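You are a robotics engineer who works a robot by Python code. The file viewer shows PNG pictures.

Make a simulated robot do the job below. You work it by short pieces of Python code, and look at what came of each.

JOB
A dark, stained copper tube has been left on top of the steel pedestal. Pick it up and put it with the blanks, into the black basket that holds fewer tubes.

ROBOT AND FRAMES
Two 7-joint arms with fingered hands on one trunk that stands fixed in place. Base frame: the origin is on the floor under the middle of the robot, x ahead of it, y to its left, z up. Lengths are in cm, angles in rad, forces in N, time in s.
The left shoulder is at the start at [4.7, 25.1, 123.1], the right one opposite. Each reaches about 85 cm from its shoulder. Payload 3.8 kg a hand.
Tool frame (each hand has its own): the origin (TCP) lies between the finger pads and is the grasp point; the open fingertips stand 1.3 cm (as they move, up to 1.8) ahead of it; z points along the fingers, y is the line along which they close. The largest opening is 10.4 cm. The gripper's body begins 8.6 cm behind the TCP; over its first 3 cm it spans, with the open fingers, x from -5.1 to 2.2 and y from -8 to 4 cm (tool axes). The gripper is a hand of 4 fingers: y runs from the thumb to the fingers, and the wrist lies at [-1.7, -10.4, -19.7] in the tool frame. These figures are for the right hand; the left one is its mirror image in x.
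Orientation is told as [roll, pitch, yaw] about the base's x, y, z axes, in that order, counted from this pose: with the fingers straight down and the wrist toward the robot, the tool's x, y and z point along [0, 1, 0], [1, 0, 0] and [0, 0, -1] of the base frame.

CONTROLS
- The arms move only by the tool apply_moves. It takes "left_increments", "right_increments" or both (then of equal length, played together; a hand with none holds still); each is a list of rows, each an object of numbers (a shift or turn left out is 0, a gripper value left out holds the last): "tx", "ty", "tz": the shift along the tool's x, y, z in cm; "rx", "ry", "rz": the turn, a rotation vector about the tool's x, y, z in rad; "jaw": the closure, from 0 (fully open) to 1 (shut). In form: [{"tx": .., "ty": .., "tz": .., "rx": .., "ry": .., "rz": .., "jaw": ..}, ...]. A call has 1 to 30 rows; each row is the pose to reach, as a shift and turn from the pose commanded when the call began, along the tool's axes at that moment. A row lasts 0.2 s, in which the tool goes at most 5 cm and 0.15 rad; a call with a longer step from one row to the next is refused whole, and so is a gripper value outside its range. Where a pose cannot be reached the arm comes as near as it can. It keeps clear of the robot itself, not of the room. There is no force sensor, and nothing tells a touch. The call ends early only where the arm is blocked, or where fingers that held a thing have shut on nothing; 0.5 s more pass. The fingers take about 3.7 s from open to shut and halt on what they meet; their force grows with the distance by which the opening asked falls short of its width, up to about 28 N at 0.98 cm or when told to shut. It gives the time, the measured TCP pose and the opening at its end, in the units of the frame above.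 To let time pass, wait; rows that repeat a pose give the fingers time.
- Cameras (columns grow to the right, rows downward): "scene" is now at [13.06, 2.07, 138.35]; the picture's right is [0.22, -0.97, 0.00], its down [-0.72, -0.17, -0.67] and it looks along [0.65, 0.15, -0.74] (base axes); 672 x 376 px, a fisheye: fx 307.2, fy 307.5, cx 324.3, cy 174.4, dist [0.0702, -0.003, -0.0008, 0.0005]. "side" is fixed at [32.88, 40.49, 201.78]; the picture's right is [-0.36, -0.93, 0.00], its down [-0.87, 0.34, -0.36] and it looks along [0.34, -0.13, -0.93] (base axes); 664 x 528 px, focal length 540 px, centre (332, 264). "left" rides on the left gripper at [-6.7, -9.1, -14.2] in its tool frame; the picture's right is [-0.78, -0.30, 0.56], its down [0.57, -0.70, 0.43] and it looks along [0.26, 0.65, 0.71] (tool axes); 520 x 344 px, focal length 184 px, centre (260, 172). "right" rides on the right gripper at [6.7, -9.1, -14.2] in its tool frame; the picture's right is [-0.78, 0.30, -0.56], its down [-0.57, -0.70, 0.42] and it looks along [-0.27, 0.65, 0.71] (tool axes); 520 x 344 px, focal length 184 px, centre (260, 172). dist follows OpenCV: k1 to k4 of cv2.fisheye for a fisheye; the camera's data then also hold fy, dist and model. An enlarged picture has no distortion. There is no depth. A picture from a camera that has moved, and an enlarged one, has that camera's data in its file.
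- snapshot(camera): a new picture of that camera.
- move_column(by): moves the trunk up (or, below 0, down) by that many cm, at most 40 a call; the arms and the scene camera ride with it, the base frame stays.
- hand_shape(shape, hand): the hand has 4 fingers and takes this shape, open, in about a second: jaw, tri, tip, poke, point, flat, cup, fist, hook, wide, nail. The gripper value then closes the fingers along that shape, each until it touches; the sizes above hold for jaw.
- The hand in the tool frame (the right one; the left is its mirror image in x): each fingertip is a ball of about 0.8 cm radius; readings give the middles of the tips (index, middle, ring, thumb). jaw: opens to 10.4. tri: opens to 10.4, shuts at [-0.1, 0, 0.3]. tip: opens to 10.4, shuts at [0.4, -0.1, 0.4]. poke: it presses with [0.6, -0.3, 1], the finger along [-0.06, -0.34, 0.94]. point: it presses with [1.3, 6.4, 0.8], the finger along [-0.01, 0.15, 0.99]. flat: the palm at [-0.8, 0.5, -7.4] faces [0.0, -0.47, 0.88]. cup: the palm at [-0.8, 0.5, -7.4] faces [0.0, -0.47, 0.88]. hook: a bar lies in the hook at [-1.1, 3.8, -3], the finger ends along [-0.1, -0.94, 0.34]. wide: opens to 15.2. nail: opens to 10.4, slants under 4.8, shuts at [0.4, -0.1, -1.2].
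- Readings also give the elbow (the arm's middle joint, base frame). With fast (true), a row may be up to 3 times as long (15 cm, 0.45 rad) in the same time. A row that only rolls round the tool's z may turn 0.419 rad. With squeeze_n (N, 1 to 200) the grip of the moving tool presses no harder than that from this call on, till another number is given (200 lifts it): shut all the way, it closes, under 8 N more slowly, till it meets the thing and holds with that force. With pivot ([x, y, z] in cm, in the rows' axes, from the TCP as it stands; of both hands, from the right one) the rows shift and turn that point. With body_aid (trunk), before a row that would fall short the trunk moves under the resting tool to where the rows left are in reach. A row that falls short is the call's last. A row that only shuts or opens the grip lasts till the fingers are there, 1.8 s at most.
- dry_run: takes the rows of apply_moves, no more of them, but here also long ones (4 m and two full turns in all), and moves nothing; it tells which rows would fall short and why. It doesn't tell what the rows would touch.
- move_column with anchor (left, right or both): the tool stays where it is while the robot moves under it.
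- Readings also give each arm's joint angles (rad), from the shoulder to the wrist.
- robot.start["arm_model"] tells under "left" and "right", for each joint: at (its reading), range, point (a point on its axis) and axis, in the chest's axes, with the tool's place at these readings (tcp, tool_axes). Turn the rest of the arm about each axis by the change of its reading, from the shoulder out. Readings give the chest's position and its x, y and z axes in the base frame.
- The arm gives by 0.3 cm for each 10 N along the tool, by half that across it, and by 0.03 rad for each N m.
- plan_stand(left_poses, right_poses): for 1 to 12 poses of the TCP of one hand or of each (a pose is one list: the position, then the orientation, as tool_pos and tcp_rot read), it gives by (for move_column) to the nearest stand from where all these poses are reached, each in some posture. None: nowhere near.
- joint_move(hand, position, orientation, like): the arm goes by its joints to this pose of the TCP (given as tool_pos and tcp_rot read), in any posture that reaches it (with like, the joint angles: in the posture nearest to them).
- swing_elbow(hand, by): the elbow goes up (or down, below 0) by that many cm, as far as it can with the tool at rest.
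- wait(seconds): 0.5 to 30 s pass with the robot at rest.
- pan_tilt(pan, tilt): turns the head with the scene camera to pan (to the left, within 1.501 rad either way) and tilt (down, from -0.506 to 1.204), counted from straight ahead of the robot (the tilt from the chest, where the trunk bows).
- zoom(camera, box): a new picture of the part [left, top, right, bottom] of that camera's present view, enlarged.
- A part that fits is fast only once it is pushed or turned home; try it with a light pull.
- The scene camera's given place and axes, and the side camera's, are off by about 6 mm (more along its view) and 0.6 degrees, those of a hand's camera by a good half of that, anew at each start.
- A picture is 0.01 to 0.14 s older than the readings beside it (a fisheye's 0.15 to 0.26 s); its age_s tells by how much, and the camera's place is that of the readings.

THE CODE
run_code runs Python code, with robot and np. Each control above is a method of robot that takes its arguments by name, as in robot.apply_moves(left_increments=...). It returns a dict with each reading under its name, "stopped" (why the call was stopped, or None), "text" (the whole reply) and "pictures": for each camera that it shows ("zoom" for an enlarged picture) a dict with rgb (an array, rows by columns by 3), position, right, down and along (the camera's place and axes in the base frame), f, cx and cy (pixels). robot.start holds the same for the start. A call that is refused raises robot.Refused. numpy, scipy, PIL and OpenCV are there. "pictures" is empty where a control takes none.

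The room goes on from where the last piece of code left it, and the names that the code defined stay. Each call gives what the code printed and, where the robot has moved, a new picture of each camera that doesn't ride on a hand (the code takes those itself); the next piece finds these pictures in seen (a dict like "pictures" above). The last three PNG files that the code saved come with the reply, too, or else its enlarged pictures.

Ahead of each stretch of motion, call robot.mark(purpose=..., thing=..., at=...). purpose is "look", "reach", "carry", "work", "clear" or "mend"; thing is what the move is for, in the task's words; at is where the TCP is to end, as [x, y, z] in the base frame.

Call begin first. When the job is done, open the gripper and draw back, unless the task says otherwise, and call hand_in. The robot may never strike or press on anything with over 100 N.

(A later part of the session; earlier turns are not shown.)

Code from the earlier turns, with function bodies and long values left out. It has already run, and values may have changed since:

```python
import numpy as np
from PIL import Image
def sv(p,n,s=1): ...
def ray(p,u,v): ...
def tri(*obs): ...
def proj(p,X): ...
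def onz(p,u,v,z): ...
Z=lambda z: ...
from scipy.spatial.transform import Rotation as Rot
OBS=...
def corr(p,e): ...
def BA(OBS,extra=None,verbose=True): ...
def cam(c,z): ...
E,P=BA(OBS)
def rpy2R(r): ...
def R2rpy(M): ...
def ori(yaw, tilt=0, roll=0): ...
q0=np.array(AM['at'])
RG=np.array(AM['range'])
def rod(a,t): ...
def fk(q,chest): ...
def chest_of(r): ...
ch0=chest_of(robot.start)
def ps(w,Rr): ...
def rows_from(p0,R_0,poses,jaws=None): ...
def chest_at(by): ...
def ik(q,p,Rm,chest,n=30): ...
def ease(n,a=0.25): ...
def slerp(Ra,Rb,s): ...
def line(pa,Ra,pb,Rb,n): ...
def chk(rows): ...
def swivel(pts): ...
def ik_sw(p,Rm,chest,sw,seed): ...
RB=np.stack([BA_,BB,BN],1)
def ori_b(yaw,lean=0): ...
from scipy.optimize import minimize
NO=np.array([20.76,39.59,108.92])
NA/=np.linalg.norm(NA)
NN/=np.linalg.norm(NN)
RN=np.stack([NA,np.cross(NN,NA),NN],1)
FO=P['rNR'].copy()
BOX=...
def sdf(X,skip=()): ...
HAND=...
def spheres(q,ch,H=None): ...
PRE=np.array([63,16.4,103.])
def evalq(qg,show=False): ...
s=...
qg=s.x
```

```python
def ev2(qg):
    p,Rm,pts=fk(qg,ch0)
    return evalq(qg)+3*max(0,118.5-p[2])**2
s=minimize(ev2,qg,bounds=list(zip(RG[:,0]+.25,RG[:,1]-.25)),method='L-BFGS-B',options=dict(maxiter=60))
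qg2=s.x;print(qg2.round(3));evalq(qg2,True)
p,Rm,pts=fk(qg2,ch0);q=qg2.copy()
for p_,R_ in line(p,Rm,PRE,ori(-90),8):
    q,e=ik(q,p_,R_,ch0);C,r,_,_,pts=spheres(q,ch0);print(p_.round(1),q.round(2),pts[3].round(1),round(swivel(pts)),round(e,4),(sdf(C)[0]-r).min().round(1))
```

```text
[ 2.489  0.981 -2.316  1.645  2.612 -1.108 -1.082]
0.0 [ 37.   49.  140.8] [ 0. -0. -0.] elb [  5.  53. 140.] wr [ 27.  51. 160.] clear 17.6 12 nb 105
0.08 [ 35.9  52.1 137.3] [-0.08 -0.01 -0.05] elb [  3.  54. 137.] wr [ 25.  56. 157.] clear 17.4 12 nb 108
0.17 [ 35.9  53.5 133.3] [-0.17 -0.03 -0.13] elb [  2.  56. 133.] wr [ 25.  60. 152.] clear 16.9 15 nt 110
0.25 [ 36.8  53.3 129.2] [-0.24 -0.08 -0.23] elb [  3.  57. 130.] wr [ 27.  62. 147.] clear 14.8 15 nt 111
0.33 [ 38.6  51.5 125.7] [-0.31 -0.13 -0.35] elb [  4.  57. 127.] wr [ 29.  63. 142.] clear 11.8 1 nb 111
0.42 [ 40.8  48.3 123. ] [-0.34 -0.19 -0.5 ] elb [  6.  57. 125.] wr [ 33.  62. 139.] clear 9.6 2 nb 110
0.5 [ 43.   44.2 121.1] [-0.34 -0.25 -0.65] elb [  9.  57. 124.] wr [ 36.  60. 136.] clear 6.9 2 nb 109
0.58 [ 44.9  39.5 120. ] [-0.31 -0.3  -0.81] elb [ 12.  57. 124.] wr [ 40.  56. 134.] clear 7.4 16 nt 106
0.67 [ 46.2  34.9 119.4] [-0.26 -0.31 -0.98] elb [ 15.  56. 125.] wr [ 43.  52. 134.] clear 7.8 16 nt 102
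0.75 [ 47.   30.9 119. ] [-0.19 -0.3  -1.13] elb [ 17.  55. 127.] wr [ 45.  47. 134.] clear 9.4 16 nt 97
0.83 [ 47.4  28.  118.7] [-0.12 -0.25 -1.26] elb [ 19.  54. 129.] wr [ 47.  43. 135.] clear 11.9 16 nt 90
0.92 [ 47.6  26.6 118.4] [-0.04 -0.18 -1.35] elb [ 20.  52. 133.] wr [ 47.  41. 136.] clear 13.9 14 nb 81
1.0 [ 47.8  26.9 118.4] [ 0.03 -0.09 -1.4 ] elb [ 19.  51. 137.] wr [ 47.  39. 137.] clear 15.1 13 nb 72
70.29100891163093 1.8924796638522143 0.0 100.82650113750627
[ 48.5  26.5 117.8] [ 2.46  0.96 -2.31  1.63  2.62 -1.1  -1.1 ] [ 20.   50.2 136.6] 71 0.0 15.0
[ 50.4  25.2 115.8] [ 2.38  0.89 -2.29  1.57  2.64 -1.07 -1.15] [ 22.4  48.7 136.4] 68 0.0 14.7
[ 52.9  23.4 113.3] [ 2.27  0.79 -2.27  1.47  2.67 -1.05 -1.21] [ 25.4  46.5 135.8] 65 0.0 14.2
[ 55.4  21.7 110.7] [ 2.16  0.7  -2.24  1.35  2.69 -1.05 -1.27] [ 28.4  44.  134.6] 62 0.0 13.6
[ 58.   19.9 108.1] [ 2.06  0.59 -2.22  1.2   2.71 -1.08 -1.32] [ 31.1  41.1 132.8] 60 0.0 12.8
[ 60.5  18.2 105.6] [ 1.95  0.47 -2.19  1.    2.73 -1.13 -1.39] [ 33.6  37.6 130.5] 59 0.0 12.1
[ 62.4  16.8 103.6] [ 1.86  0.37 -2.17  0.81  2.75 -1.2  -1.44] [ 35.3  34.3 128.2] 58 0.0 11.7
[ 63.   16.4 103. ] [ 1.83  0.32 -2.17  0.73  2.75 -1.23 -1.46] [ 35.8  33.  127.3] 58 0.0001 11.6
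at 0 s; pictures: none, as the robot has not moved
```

```python
p,Rm,pts=fk(qg2,ch0)
robot.mark(purpose='reach',thing='dark, stained copper tube',at=[65.0,16.4,77.0])
r=robot.joint_move(hand='left',position=[float(v) for v in p],orientation=[float(v) for v in R2rpy(Rm)],like=[float(v) for v in qg2])
print(r['text']);last=r
def cur(r): return np.array(r['left_tool_pos']),rpy2R(r['left_tcp_rot'])
pc,Rc=cur(r)
rows=rows_from(pc,Rc,line(pc,Rc,PRE,ori(-90),9),list(0.6*np.arange(1,10)/9))
print(chk(rows),robot.dry_run(left_increments=rows)['text'])
```

```text
time: 6.1
left_tool_pos: [47.85, 27.03, 118.36]
left_tcp_rot: [0.035, -0.093, -1.406]
left_opening: 10.37
left_shape: jaw
left_fingertips: [[-1.22, 5.89, 0.24], [1.06, 6.0, 0.36], [3.47, 6.01, 0.01], [-0.01, -6.05, 0.15]]
left_joint angles: [2.407, 1.033, -2.171, 1.662, 2.522, -1.145, -1.009]
left_elbow: [18.79, 51.68, 134.71]
right_tool_pos: [47.72, -1.06, 138.8]
right_tcp_rot: [-0.002, 0.003, -0.001]
right_opening: 10.39
right_shape: jaw
right_fingertips: [[1.18, 5.88, 0.29], [-1.08, 6.02, 0.39], [-3.51, 5.97, -0.06], [-0.02, -5.96, 0.04]]
right_joint angles: [2.29, 0.164, -1.274, 1.307, -1.649, 1.859, -2.011]
right_elbow: [29.79, -27.65, 143.2]
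trunk travel left (down, up): [-38.3, 37.3]
chest position: [3.07, 0.12, 123.11]
chest axes: [[0.9972, -0.0001, -0.0751], [0.0, 1.0, -0.0011], [0.0751, 0.0011, 0.9972]]
head pan, tilt: [0.223, 0.836]
(np.float64(3.56), np.float64(0.029)) every row is in reach
left fingertips at the last pose, as now bent (base frame): [[61.8, 10.5, 102.6], [64.1, 10.4, 102.5], [66.5, 10.4, 102.9], [63.0, 22.4, 102.9]]
at 6 s; pictures: scene, side
```

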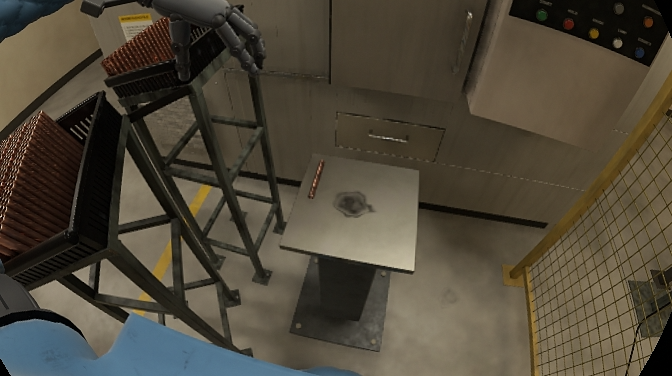

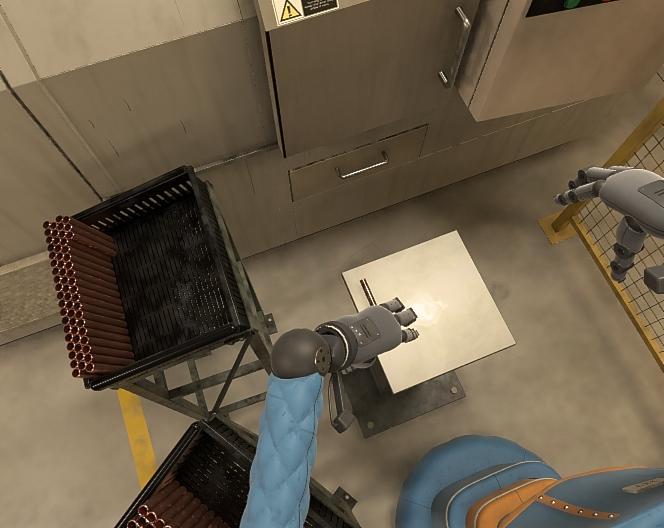

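```python
def zat(c,X,half):
    p=cam(c,robot.snapshot(camera=c)['pictures'][c]);u,v=proj(p,X)[0];H,W=p['rgb'].shape[:2]
    hw=half*(1 if c=='scene' else W/H)
    u=np.clip(u,hw,W-hw);v=np.clip(v,half,H-half)
    return Z(robot.zoom(camera=c,box=[int(u-hw),int(v-half),int(u+hw),int(v+half)]))
TC=(P['tN']+P['tF'])/2
L1=robot.snapshot(camera='left')['pictures']['left'];L1z=zat('left',TC,40)
H1=zat('side',[47,33,130],70)
r=robot.apply_moves(left_increments=rows);last=r;print(r['text'])
L2=robot.snapshot(camera='left')['pictures']['left'];L2z=zat('left',TC,50)
sv(L1z,'a.png',2);sv(L2z,'b.png',2);sv(H1,'c.png')
```

```text
time: 8.5
left_tool_pos: [62.79, 16.46, 102.84]
left_tcp_rot: [-0.004, 0.006, -1.568]
left_opening: 4.09
left_shape: jaw
left_fingertips: [[-0.9, 2.7, 0.4], [1.16, 2.88, 0.42], [3.24, 2.85, -0.03], [-0.02, -2.96, 0.24]]
left_joint angles: [1.744, 0.401, -1.854, 0.81, 2.429, -1.255, -1.321]
left_elbow: [35.43, 35.12, 125.55]
right_tool_pos: [47.78, -1.19, 138.96]
right_tcp_rot: [-0.002, 0.002, -0.001]
right_opening: 10.39
right_shape: jaw
right_fingertips: [[1.18, 5.88, 0.29], [-1.08, 6.02, 0.39], [-3.51, 5.97, -0.06], [-0.02, -5.96, 0.04]]
right_joint angles: [2.29, 0.166, -1.274, 1.312, -1.649, 1.859, -2.007]
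right_elbow: [29.81, -27.36, 143.36]
left joints allow a turn about the tool's z of: [0.175, -1.047]
trunk travel left (down, up): [-38.3, 37.3]
chest position: [3.16, -0.02, 123.21]
chest axes: [[0.9972, -0.0001, -0.0753], [0.0001, 1.0, -0.0006], [0.0753, 0.0006, 0.9972]]
head pan, tilt: [0.223, 0.836]
at 8 s; pictures: scene, side, a.png, b.png, c.png
```

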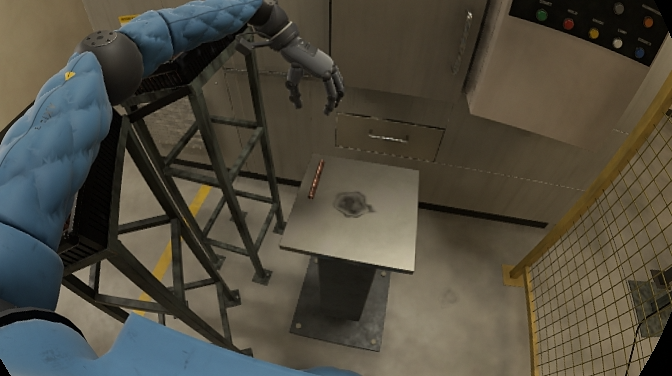

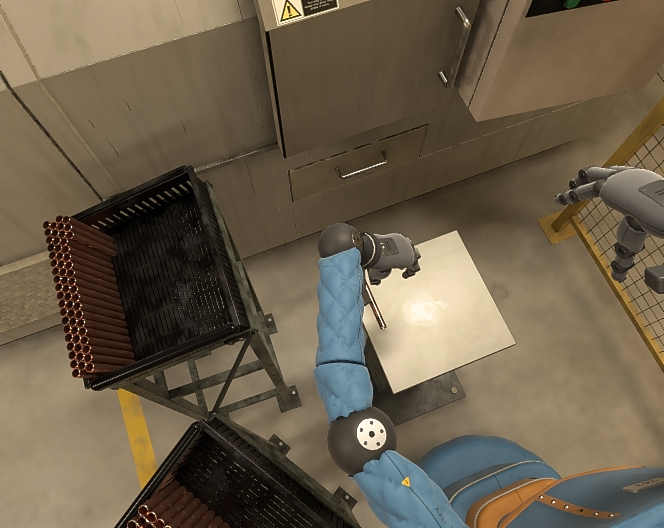

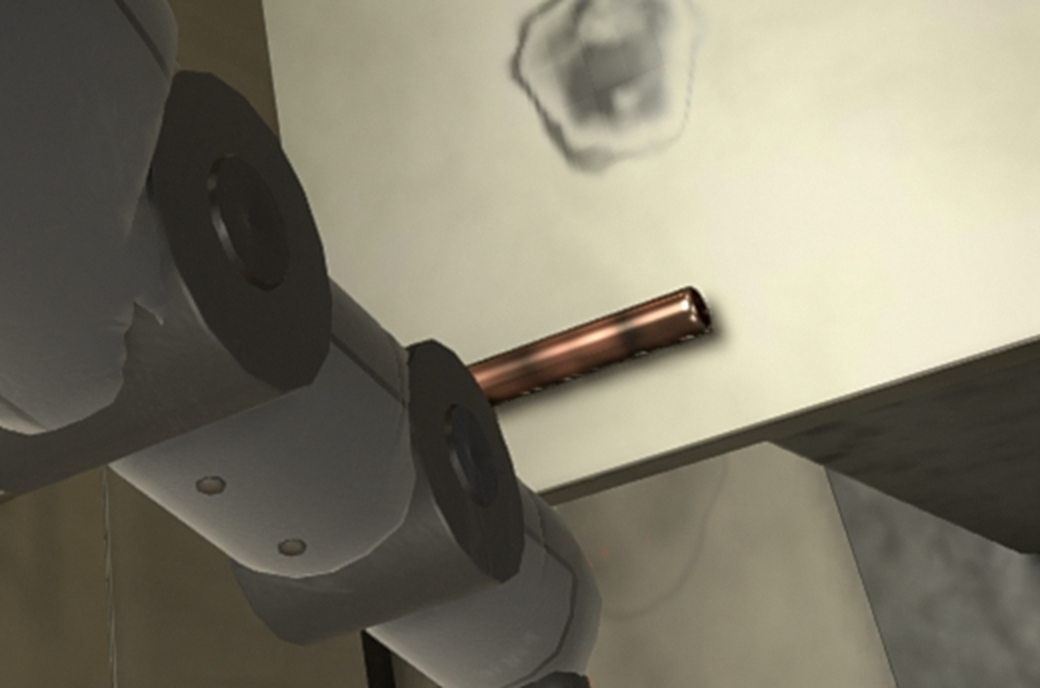

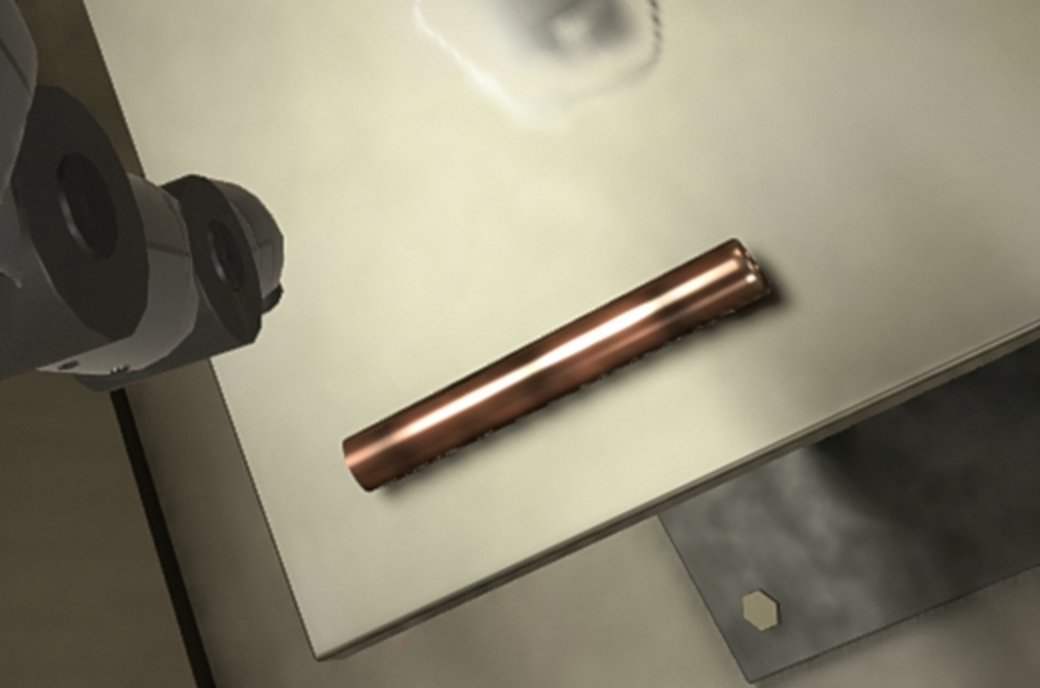

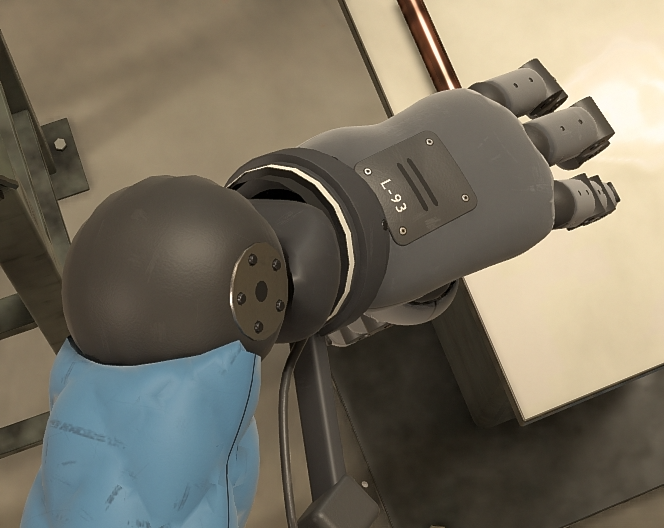

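```python
H2=zat('scene',[63,22,111],70)
r=robot.move_column(by=-12);last=r;print(r['text'])
L3=robot.snapshot(camera='left')['pictures']['left'];L3z=zat('left',TC,70)
sv(L3z,'a.png',2);sv(H2,'b.png');sv(L3,'c.png',2)
```

```text
time: 10.6
left_tool_pos: [62.94, 16.31, 91.21]
left_tcp_rot: [-0.004, 0.004, -1.566]
left_opening: 4.04
left_shape: jaw
left_fingertips: [[-0.87, 2.8, 0.37], [1.16, 2.88, 0.42], [3.24, 2.85, -0.03], [-0.02, -2.96, 0.24]]
left_joint angles: [1.4, 0.431, -0.84, 1.082, 1.573, -1.592, -1.023]
left_elbow: [37.21, 36.96, 102.94]
right_tool_pos: [47.66, -1.34, 127.12]
right_tcp_rot: [0.0, 0.0, -0.001]
right_opening: 10.39
right_shape: jaw
right_fingertips: [[1.18, 5.88, 0.29], [-1.08, 6.02, 0.39], [-3.51, 5.97, -0.06], [-0.02, -5.96, 0.04]]
right_joint angles: [2.409, 0.19, -1.243, 1.415, -1.597, 1.904, -1.916]
right_elbow: [32.38, -28.46, 132.24]
trunk travel left (down, up): [-26.3, 49.3]
chest position: [6.49, 0.07, 111.12]
chest axes: [[0.9863, -0.0001, -0.1652], [0.0, 1.0, -0.0005], [0.1652, 0.0005, 0.9863]]
head pan, tilt: [0.223, 0.836]
at 11 s; pictures: scene, side, a.png, b.png, c.png
```

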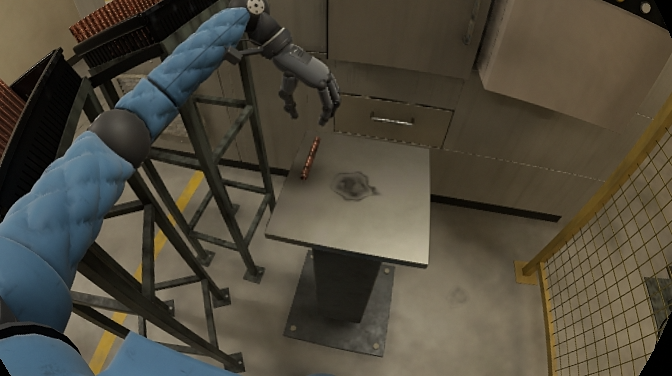

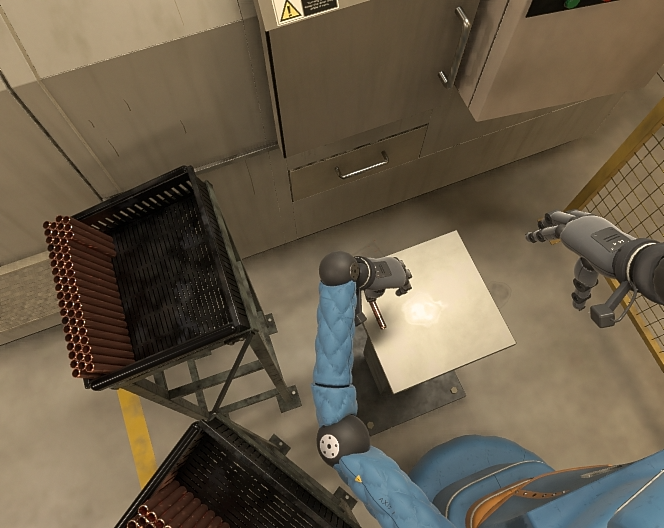

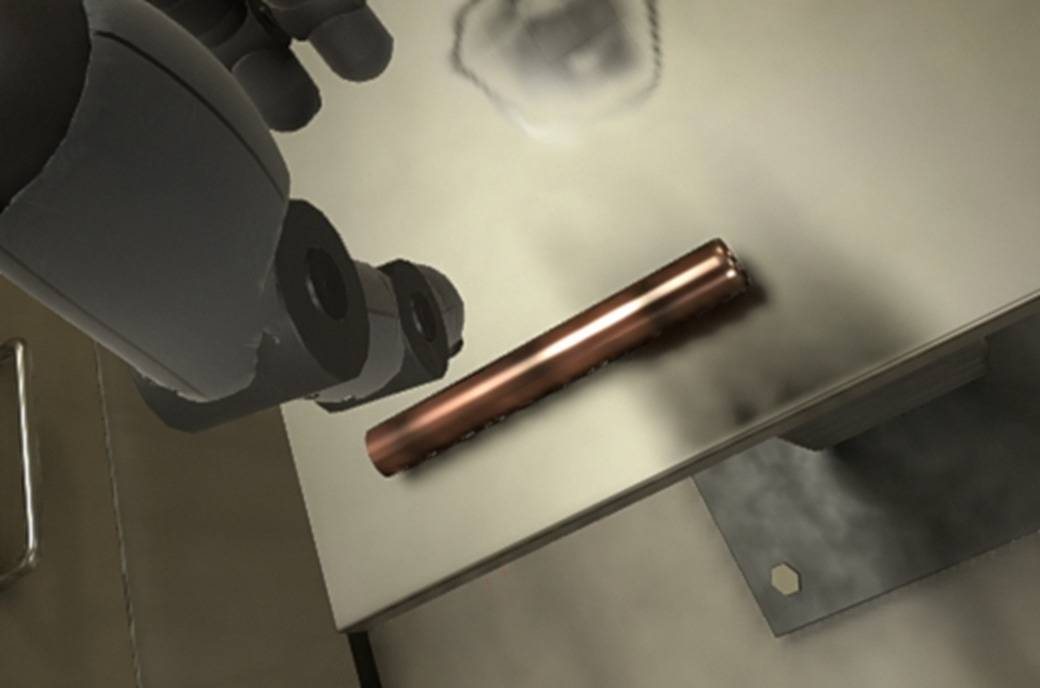

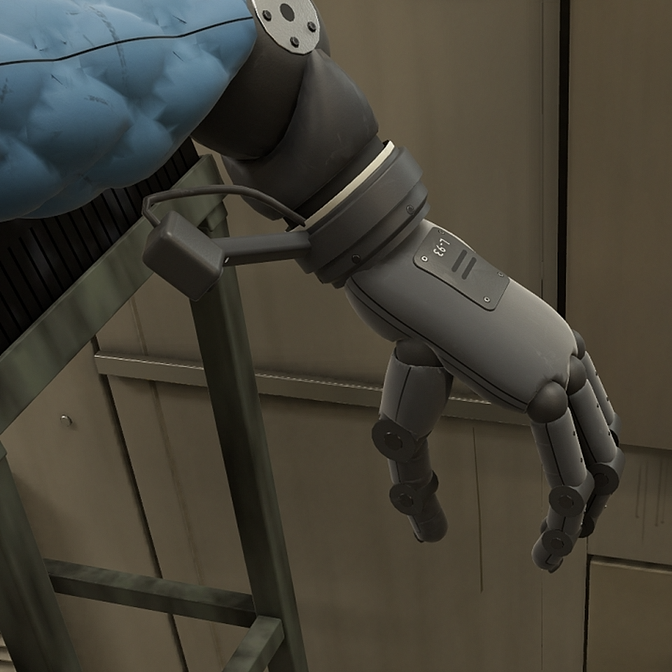

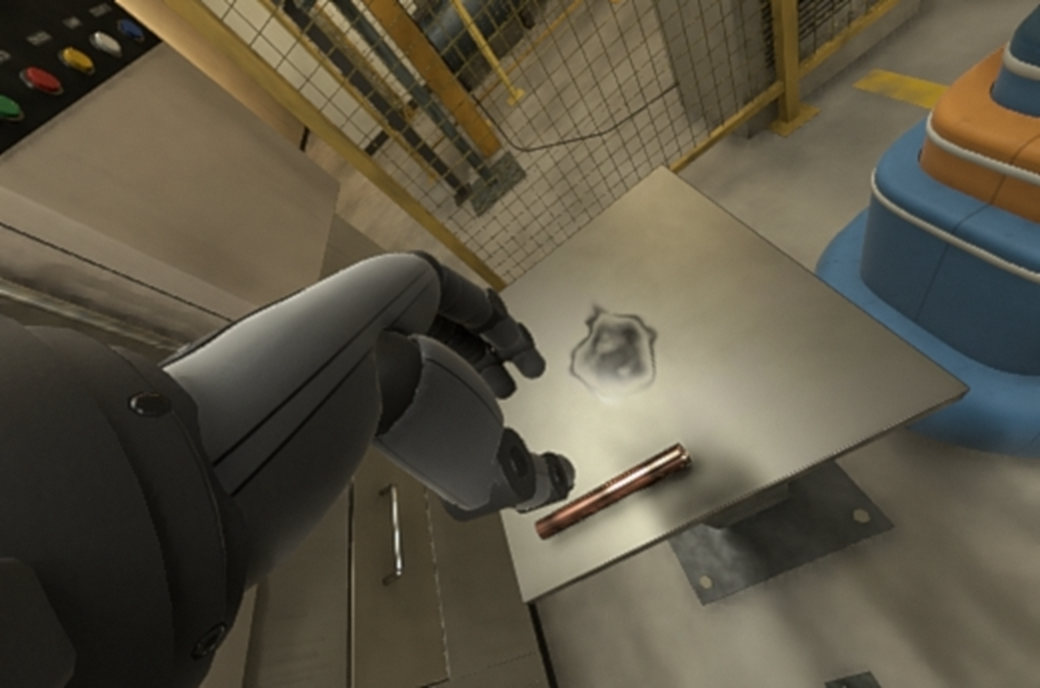

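```python
OBS['tN']+=[('left',L1z,700/2,310/2),('left',L2z,752/2,265/2),('left',L3z,733/2,263/2)]
OBS['tF']+=[('left',L2z,359/2,465/2),('left',L3z,379/2,453/2)]
OBS['pFL']+=[('left',L2z,317/2,657/2),('left',L3z,337/2,629/2)]
OBS['bFL']+=[('left',L2z,760/2,609/2),('left',L3z,785/2,578/2)]
OBS['pNL']+=[('left',L3,969/2,390/2)]
OBS['pNR']+=[('left',L3,662/2,165/2)]
OBS['bNL']+=[('left',L3,861/2,516/2)]
E,P=BA(OBS)
pc,Rc=cur(last)
tips=pc+np.array(last['left_fingertips'])@Rc.T
print(proj(cam('left',L3z),tips)*2, proj(L3z,tips)*2)
H3=zat('scene',[64,16.4,84],50)
from PIL import ImageDraw
def draw(p,c,C,rad,name,s=1):
    im=Image.fromarray(p['rgb']);im=im.resize((im.width*s,im.height*s),Image.LANCZOS);d=ImageDraw.Draw(im);pp=cam(c,p)
    rad=np.broadcast_to(rad,len(C))
    for X,r_,(u,v) in zip(C,rad,proj(pp,C)*s):
        k=r_*pp['f']/((X-pp['position'])@pp['along'])*s;d.ellipse([u-k,v-k,u+k,v+k],outline=(0,255,0))
    im.save(name)
draw(H3,'scene',np.vstack([tips,P['tN'],P['tF']]),.8,'a.png');draw(L3z,'left',np.vstack([tips,P['tN'],P['tF']]),.8,'b.png',2)
```

```text
side [-0.35   -0.4112  0.2671 -0.0011  0.0049  0.0056]
scene [-0.6895  0.0919 -1.5278  0.0037 -0.0041  0.0016]
left [-0.1996  0.1562  0.4162 -0.0015 -0.0063  0.0008]
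right [-0.2976 -0.109  -0.293   0.001  -0.004   0.0021]
pFL [75.77 20.86 75.6 ] [0.15 0.15 0.31] [[-0.5, 1.4], [0.9, -0.5], [1.4, -1.0], [1.3, 0.3], [1.1, -0.7], [-0.1, 1.0]]
tN [58.91 17.03 76.39] [0.11 0.11 0.3 ] [[-0.3, 0.4], [0.4, -0.8], [-0.6, 2.4], [-0.0, -0.5], [0.5, -1.4], [0.9, -1.0], [-0.4, 0.0]]
tF [71.95 16.99 76.39] [0.15 0.14 0.3 ] [[0.4, -0.6], [0.1, 0.8], [0.8, 0.3], [-0.2, -1.0], [0.2, -0.7], [-0.1, 0.5]]
pFR [ 75.69 -10.92  75.61] [0.24 0.23 0.31] [[-0.1, -0.4], [0.2, 0.6], [-0.3, 0.4], [0.1, 0.2]]
pNL [44.07 20.94 75.6 ] [0.1  0.1  0.31] [[-0.2, 0.7], [-0.6, -1.1], [-0.2, 0.3], [-1.3, 0.2], [-0.6, -0.6]]
pNR [ 44.07 -10.7   75.61] [0.15 0.2  0.31] [[0.5, -0.2], [-0.3, 0.2], [-0.5, 0.1], [-0.3, 0.3]]
bFL [76.14 21.61  3.37] [0.24 0.18 0.73] [[0.2, -0.1], [-0.0, 0.5], [-0.4, 0.0], [1.3, -1.1], [-0.5, 0.5]]
bNL [43.27 21.67  3.37] [0.17 0.16 0.73] [[-0.1, -0.1], [-0.2, 0.1], [-0.3, 0.2], [-0.1, -0.4]]
bNR [ 43.2  -11.29   3.37] [0.2  0.24 0.73] [[0.4, 0.1], [-0.2, -0.3], [0.1, 0.1]]
f1 [64.09 42.91  1.2 ] [0.24 0.21 0.45] [[0.2, 0.0], [-0.1, -0.2], [-0.0, 0.1]]
f2 [93.08 42.01  1.2 ] [0.32 0.29 0.45] [[0.1, -0.1], [-0.2, 0.3]]
f3 [49.2  53.26  1.2 ] [0.24 0.22 0.45] [[-0.1, -0.2], [-0.0, 0.2]]
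rFR [ 93.58  45.19 113.47] [0.25 0.2  0.31] [[-0.0, -0.0], [-0.0, 0.2], [-0.5, -1.1], [-0.6, 0.5]]
rNR [ 61.12  46.32 112.37] [0.17 0.14 0.31] [[0.0, -0.4], [-0.6, 0.4], [0.3, -0.3]]
t1 [ 63.95  74.67 110.16] [0.23 0.22 0.32] [[0.1, -0.5], [-0.7, 0.5]]
t3 [ 63.83  72.06 110.86] [0.22 0.21 0.31] [[0.0, -0.1], [-0.1, 0.1]]
t4 [ 91.69  69.77 112.22] [0.28 0.25 0.33] [[-0.2, 0.5], [0.9, -0.5]]
ft1 [88.73 65.93 99.5 ] [0.28 0.24 0.4 ] [[0.0, -0.0], [-0.1, 0.1]]
ft2 [91.83 65.78 99.63] [0.29 0.25 0.41] [[0.0, -0.0], [-0.0, 0.0]]
[[341.65948506  44.05749611]
 [270.21355179  93.73979333]
 [187.71663229 138.55817227]
 [399.91884885 312.63621576]] [[326.58474843  51.49073174]
 [256.80956061  99.96907686]
 [175.8841164  143.88154889]
 [381.0425687  314.55735514]]
at 11 s; pictures: a.png, b.png
```

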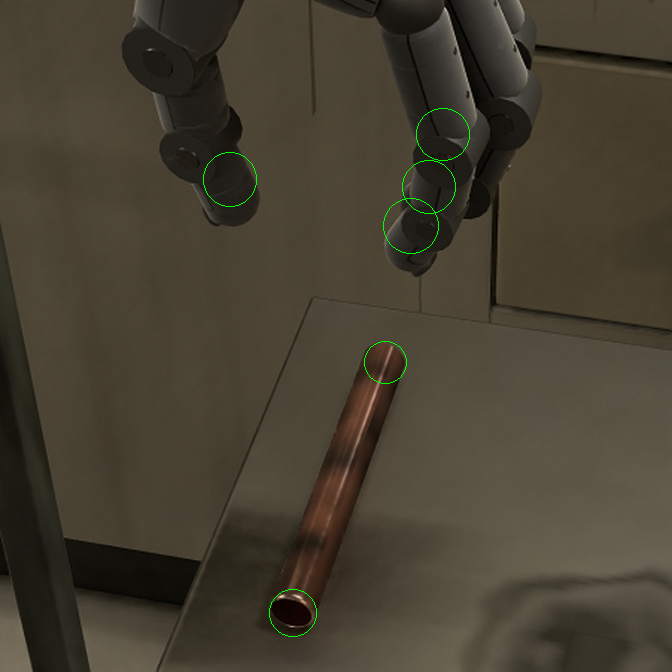

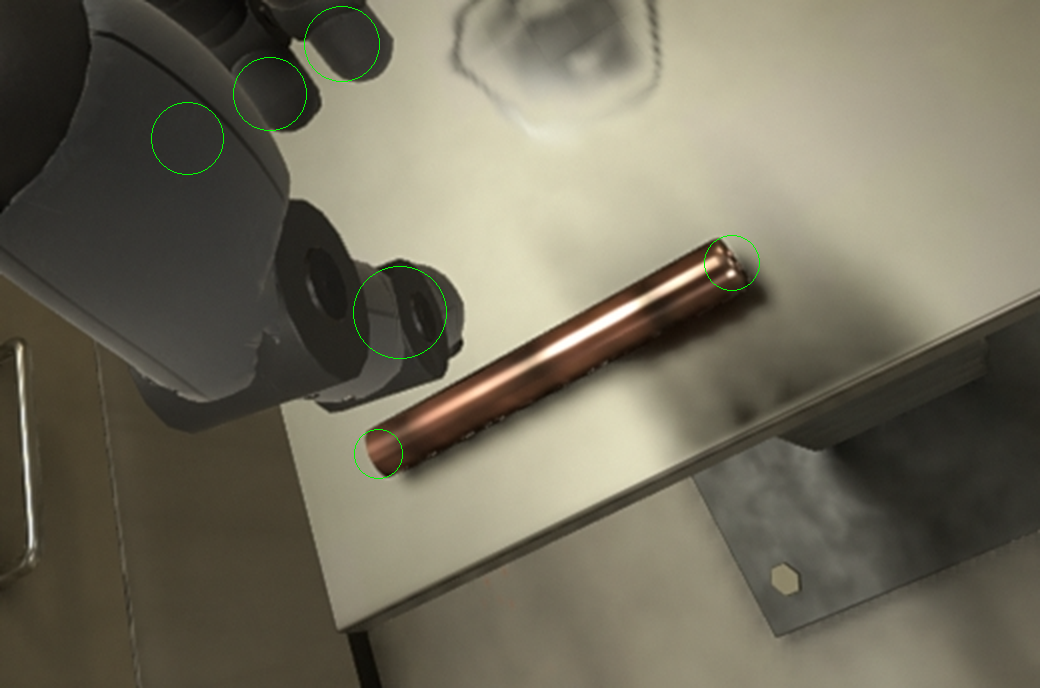

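```python
pr,Rr_=np.array(last['right_tool_pos']),rpy2R(last['right_tcp_rot'])
rt=pr+np.array(last['right_fingertips'])@Rr_.T
RZ=zat('right',pr,85);SZ=zat('side',pr,55);LZ=zat('left',pc,50)
Ez=dict(E);E['right']=np.zeros(6)
draw(RZ,'right',rt,.8,'a.png',2);E=Ez
draw(SZ,'side',rt,.8,'b.png',1);draw(LZ,'left',tips,.8,'c.png',2)
```

```text
at 11 s; pictures: a.png, b.png, c.png
```

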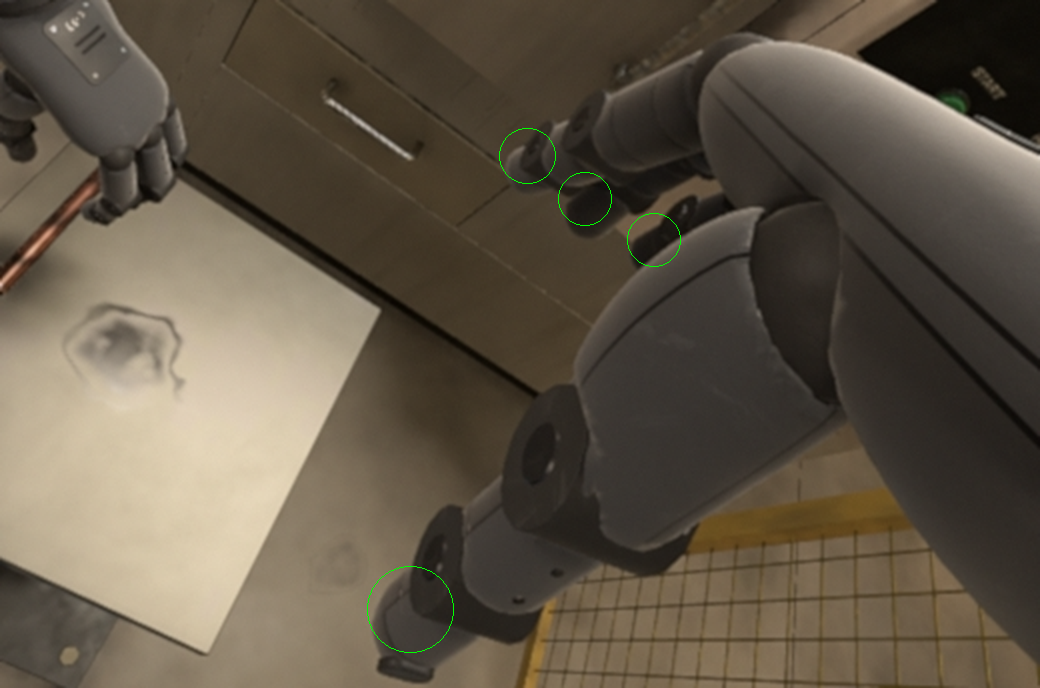

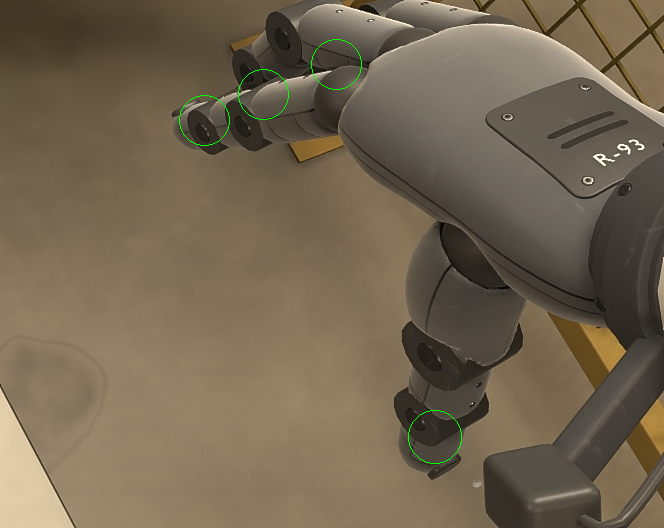

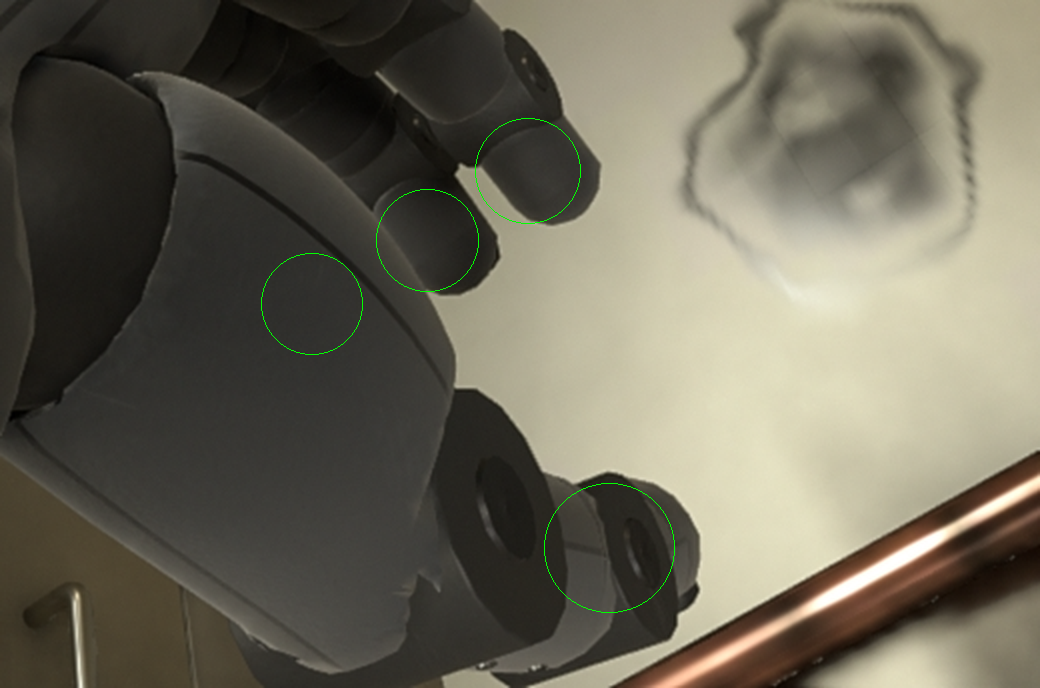

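```python
KN=[('left',LZ,tips[0],553/2,177/2),('left',LZ,tips[1],452/2,248/2),('left',LZ,tips[3],640/2,540/2),
    ('right',RZ,rt[0],529/2,169/2),('right',RZ,rt[1],587/2,213/2),('right',RZ,rt[3],410/2,625/2),
    ('scene',H3,tips[3],233,201),('scene',H3,tips[0],409,247),('side',SZ,rt[3],425,447),('side',SZ,rt[0],195,131)]
OBS['tN']+=[('scene',H3,292,611)];OBS['pFL']+=[('scene',H3,313,297)]
def extra(E,P):
    r=[]
    for c,p,X,u,v in KN: r+=list((proj(corr(p,E[c]),X-[0,0,.15])[0]-[u,v])/2.5)
    return r
E,P=BA(OBS,extra);print(np.round(extra(E,P),1))
TC=(P['tN']+P['tF'])/2;print(TC)
rows=rows_from(pc,Rc,[([TC[0]-.3,TC[1],77.2],ori(-90))]);print(robot.dry_run(left_increments=rows)['text'])
q=np.array(last['left_joint angles']);ch=chest_of(last)
print(fk(q,ch)[0],pc)
for sw in (120,140):
    q2,e=ik_sw(np.array([TC[0]-.3,TC[1],77.4]),ori(-90),ch,sw,q);print(q2.round(2),e,fk(q2,ch)[2][3])
```

```text
side [-0.2585 -0.5886 -0.3271 -0.0006  0.0034  0.0041]
scene [-6.1150e-01 -2.9240e-01 -1.8349e+00  3.8000e-03 -5.5000e-03  1.0000e-04]
left [-5.118e-01  8.080e-02  6.600e-03 -8.000e-04 -7.400e-03 -4.000e-04]
right [ 0.0217 -0.3408 -0.3535  0.0027 -0.0065  0.0015]
pFL [75.83 20.96 76.17] [0.1  0.08 0.15] [[-0.6, 1.7], [0.3, -1.6], [1.3, -1.4], [1.4, 0.2], [1.1, -0.4], [-0.3, 0.9], [0.4, 2.3]]
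tN [59.   17.09 76.89] [0.06 0.05 0.12] [[-0.9, 0.3], [-0.1, -1.5], [-1.0, 1.6], [-0.2, -0.1], [-0.1, -1.8], [0.9, -0.8], [-0.6, -0.2], [0.0, 1.0]]
tF [72.04 17.07 76.89] [0.08 0.07 0.13] [[0.2, -0.3], [-0.1, 0.4], [0.6, -0.0], [0.1, -0.7], [0.3, -0.6], [-0.0, 0.3]]
pFR [ 75.79 -10.82  76.16] [0.19 0.17 0.16] [[-0.1, -0.2], [0.2, 0.5], [-0.3, 0.4], [0.3, 0.3]]
pNL [44.13 20.98 76.14] [0.08 0.07 0.15] [[-0.4, 0.7], [-1.0, -1.6], [-0.1, -0.4], [-1.6, 0.4], [-0.5, -1.0]]
pNR [ 44.2  -10.66  76.16] [0.12 0.16 0.15] [[0.4, -0.2], [-0.4, 0.0], [-0.5, 0.5], [-0.4, 0.3]]
bFL [76.27 21.65  3.73] [0.22 0.14 0.68] [[0.9, -0.1], [0.4, 0.6], [-0.1, 0.1], [1.4, -0.4], [-0.5, 0.9]]
bNL [43.38 21.7   3.73] [0.14 0.14 0.68] [[0.1, -0.1], [-0.2, -0.0], [-0.1, 0.3], [-0.1, -0.1]]
bNR [ 43.37 -11.29   3.73] [0.16 0.23 0.68] [[0.5, 0.1], [-0.2, -0.4], [0.1, 0.1]]
f1 [64.25 43.05  1.33] [0.2  0.18 0.45] [[0.1, -0.1], [0.0, -0.0], [-0.1, 0.4]]
f2 [93.32 42.18  1.33] [0.28 0.23 0.45] [[0.2, -0.3], [-0.3, 0.7]]
f3 [49.29 53.4   1.33] [0.2  0.2  0.45] [[-0.2, -0.2], [0.1, 0.3]]
rFR [ 93.69  45.32 113.93] [0.18 0.13 0.15] [[-0.1, 0.2], [0.7, 0.4], [-0.2, -1.1], [-0.7, -0.6]]
rNR [ 61.15  46.38 112.85] [0.12 0.1  0.13] [[-0.2, -0.4], [-0.7, 0.5], [0.8, -1.1]]
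t1 [ 63.94  74.79 110.63] [0.18 0.17 0.19] [[0.1, -0.7], [-1.0, 0.7]]
t3 [ 63.82  72.17 111.33] [0.18 0.16 0.18] [[0.1, -0.2], [-0.3, 0.2]]
t4 [ 91.76  69.95 112.69] [0.23 0.17 0.21] [[-0.2, 0.5], [1.1, -0.6]]
ft1 [88.84 66.12 99.87] [0.22 0.17 0.26] [[0.0, -0.0], [-0.0, 0.0]]
ft2 [ 91.95  65.97 100.01] [0.23 0.17 0.26] [[-0.0, 0.1], [0.1, -0.1]]
[ 0.2  0.4  0.7 -0.3 -0.3  1.1 -0.2  0.7 -0.4  0.2  0.7 -1.1 -0.4 -1.
  1.3 -0.6  0.  -0.5  1.1  0.3]
[65.52321991 17.08202053 76.8868504 ]
every row is in reach
left fingertips at the last pose, as now bent (base frame): [[64.4, 14.4, 76.6], [66.4, 14.4, 76.6], [68.5, 14.3, 77.0], [65.3, 20.1, 76.7]]
[62.64085613 16.14742763 91.40979222] [62.94 16.31 91.21]
[ 1.33  0.32 -1.    0.68  1.64 -1.38 -1.39] 2.0913758501076547e-11 [ 37.60962806  32.7886861  100.02569853]
[ 1.24  0.25 -0.65  0.68  1.31 -1.5  -1.4 ] 2.722259637835977e-09 [37.22213499 31.08655551 98.07116028]
at 11 s; pictures: scene, side
```

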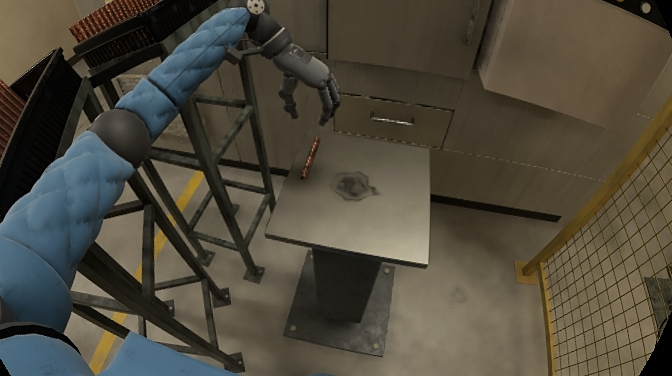

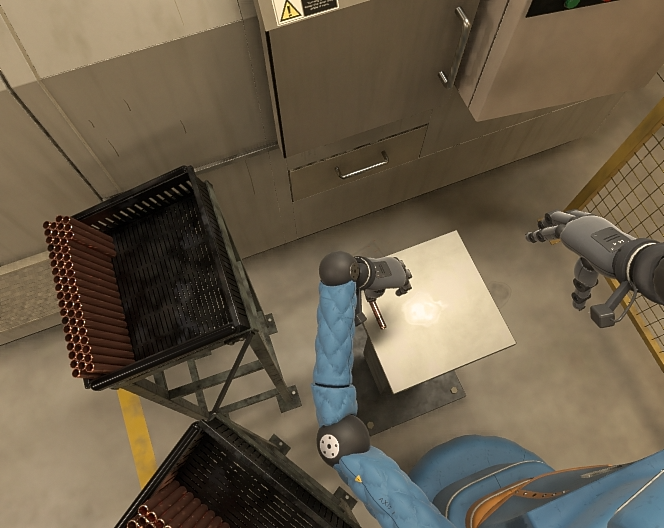

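```python
robot.mark(purpose='reach',thing='dark, stained copper tube',at=[65.2,17.05,77.45])
pc,Rc=cur(last)
tg=np.array([65.2,17.05,78.3]);ss=ease(7,0.35)
path=[]
for s in ss:
    h=min(1,s/0.8);p=pc+(tg-pc)*[h,h,s];path.append((p,slerp(Rc,ori(-90),h)))
rows=rows_from(pc,Rc,path,list(0.6+0.08*ss));print(chk(rows))
r=robot.apply_moves(left_increments=rows);last=r;print(r['text'])
pc,Rc=cur(last);tips=pc+np.array(last['left_fingertips'])@Rc.T
L4z=zat('left',pc,75);H4=zat('scene',TC,30)
draw(H4,'scene',np.vstack([tips,P['tN'],P['tF']]),.78,'a.png');draw(L4z,'left',np.vstack([tips,P['tN'],P['tF']]),.78,'b.png',2)
```

```text
(np.float64(2.91), np.float64(0.002))
time: 12.5
left_tool_pos: [65.28, 17.05, 78.09]
left_tcp_rot: [0.002, 0.002, -1.578]
left_opening: 3.4
left_shape: jaw
left_fingertips: [[-0.91, 2.45, 0.45], [1.11, 2.53, 0.44], [3.24, 2.51, 0.01], [0.01, -2.59, 0.27]]
left_joint angles: [1.286, 0.314, -0.857, 0.745, 1.499, -1.436, -1.349]
left_elbow: [37.47, 33.11, 98.96]
right_tool_pos: [47.71, -1.08, 126.9]
right_tcp_rot: [-0.002, 0.002, -0.001]
right_opening: 10.39
right_shape: jaw
right_fingertips: [[1.18, 5.88, 0.29], [-1.08, 6.02, 0.39], [-3.51, 5.97, -0.06], [-0.02, -5.96, 0.04]]
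right_joint angles: [2.407, 0.188, -1.244, 1.412, -1.599, 1.902, -1.918]
right_elbow: [32.68, -28.37, 131.82]
left joints allow a turn about the tool's z of: [0.175, -3.316]
trunk travel left (down, up): [-26.3, 49.3]
chest position: [6.65, -0.04, 111.16]
chest axes: [[0.9861, -0.0001, -0.1659], [0.0, 1.0, -0.0005], [0.1659, 0.0005, 0.9861]]
head pan, tilt: [0.223, 0.836]
at 13 s; pictures: scene, side, a.png, b.png
```

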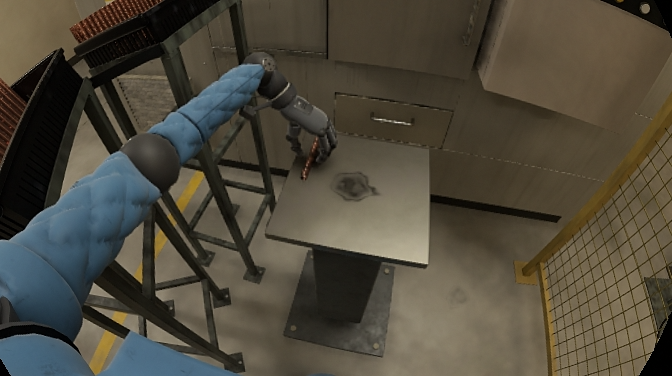

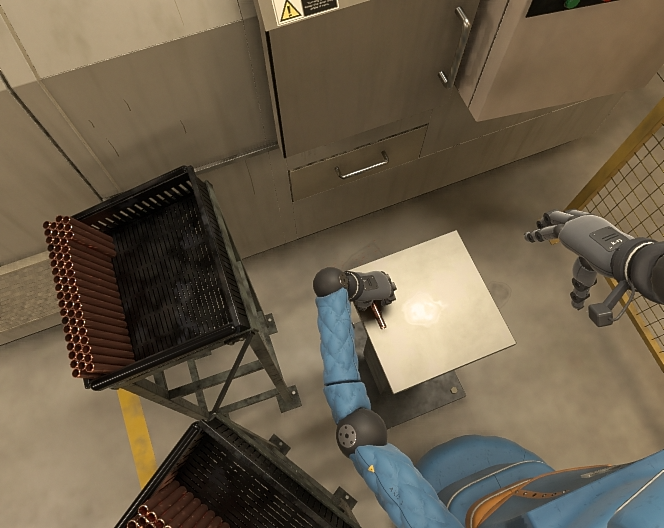

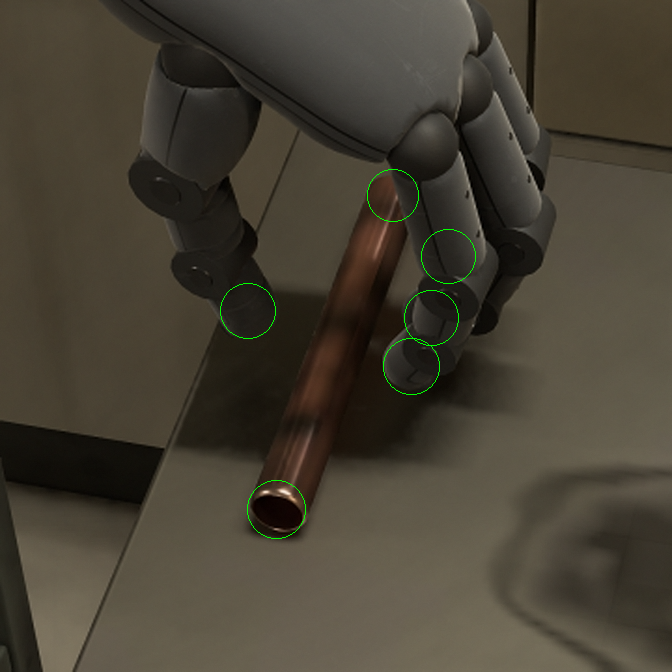

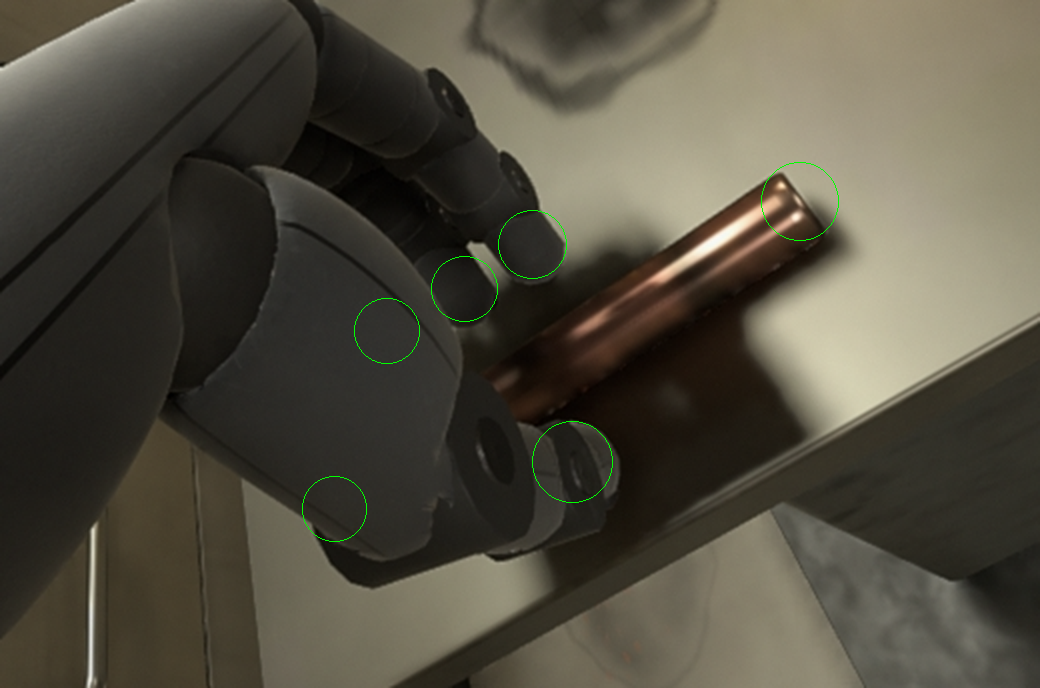

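```python
rows=[dict(tz=0.45,jaw=0.70),dict(tz=0.72,jaw=0.73),dict(tz=0.72,jaw=1.0)]
r=robot.apply_moves(left_increments=rows,squeeze_n=10);last=r;print(r['text'])
pc,Rc=cur(last);tips=pc+np.array(last['left_fingertips'])@Rc.T
L5z=zat('left',pc,75);H5=zat('scene',TC,30)
draw(H5,'scene',np.vstack([tips,P['tN'],P['tF']]),.78,'a.png');draw(L5z,'left',np.vstack([tips,P['tN'],P['tF']]),.78,'b.png',2)
```

```text
time: 14.9
left_tool_pos: [65.29, 17.06, 77.47]
left_tcp_rot: [0.003, 0.003, -1.575]
left_opening: 1.14
left_shape: jaw
left_fingertips: [[-0.75, 1.16, 0.42], [1.09, 1.18, 0.34], [2.93, 0.91, 0.09], [-0.02, -1.51, 0.28]]
left_joint angles: [1.281, 0.309, -0.855, 0.73, 1.496, -1.429, -1.363]
left_elbow: [37.02, 32.62, 98.74]
right_tool_pos: [47.7, -1.09, 126.9]
right_tcp_rot: [-0.002, 0.002, -0.001]
right_opening: 10.39
right_shape: jaw
right_fingertips: [[1.18, 5.88, 0.29], [-1.08, 6.02, 0.39], [-3.51, 5.97, -0.06], [-0.02, -5.96, 0.04]]
right_joint angles: [2.407, 0.188, -1.244, 1.412, -1.599, 1.902, -1.918]
right_elbow: [32.68, -28.37, 131.82]
left joints allow a turn about the tool's z of: [0.175, -3.316]
trunk travel left (down, up): [-26.3, 49.3]
chest position: [6.63, -0.04, 111.17]
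chest axes: [[0.9862, -0.0001, -0.1657], [0.0, 1.0, -0.0005], [0.1657, 0.0004, 0.9862]]
head pan, tilt: [0.223, 0.836]
at 15 s; pictures: scene, side, a.png, b.png
```

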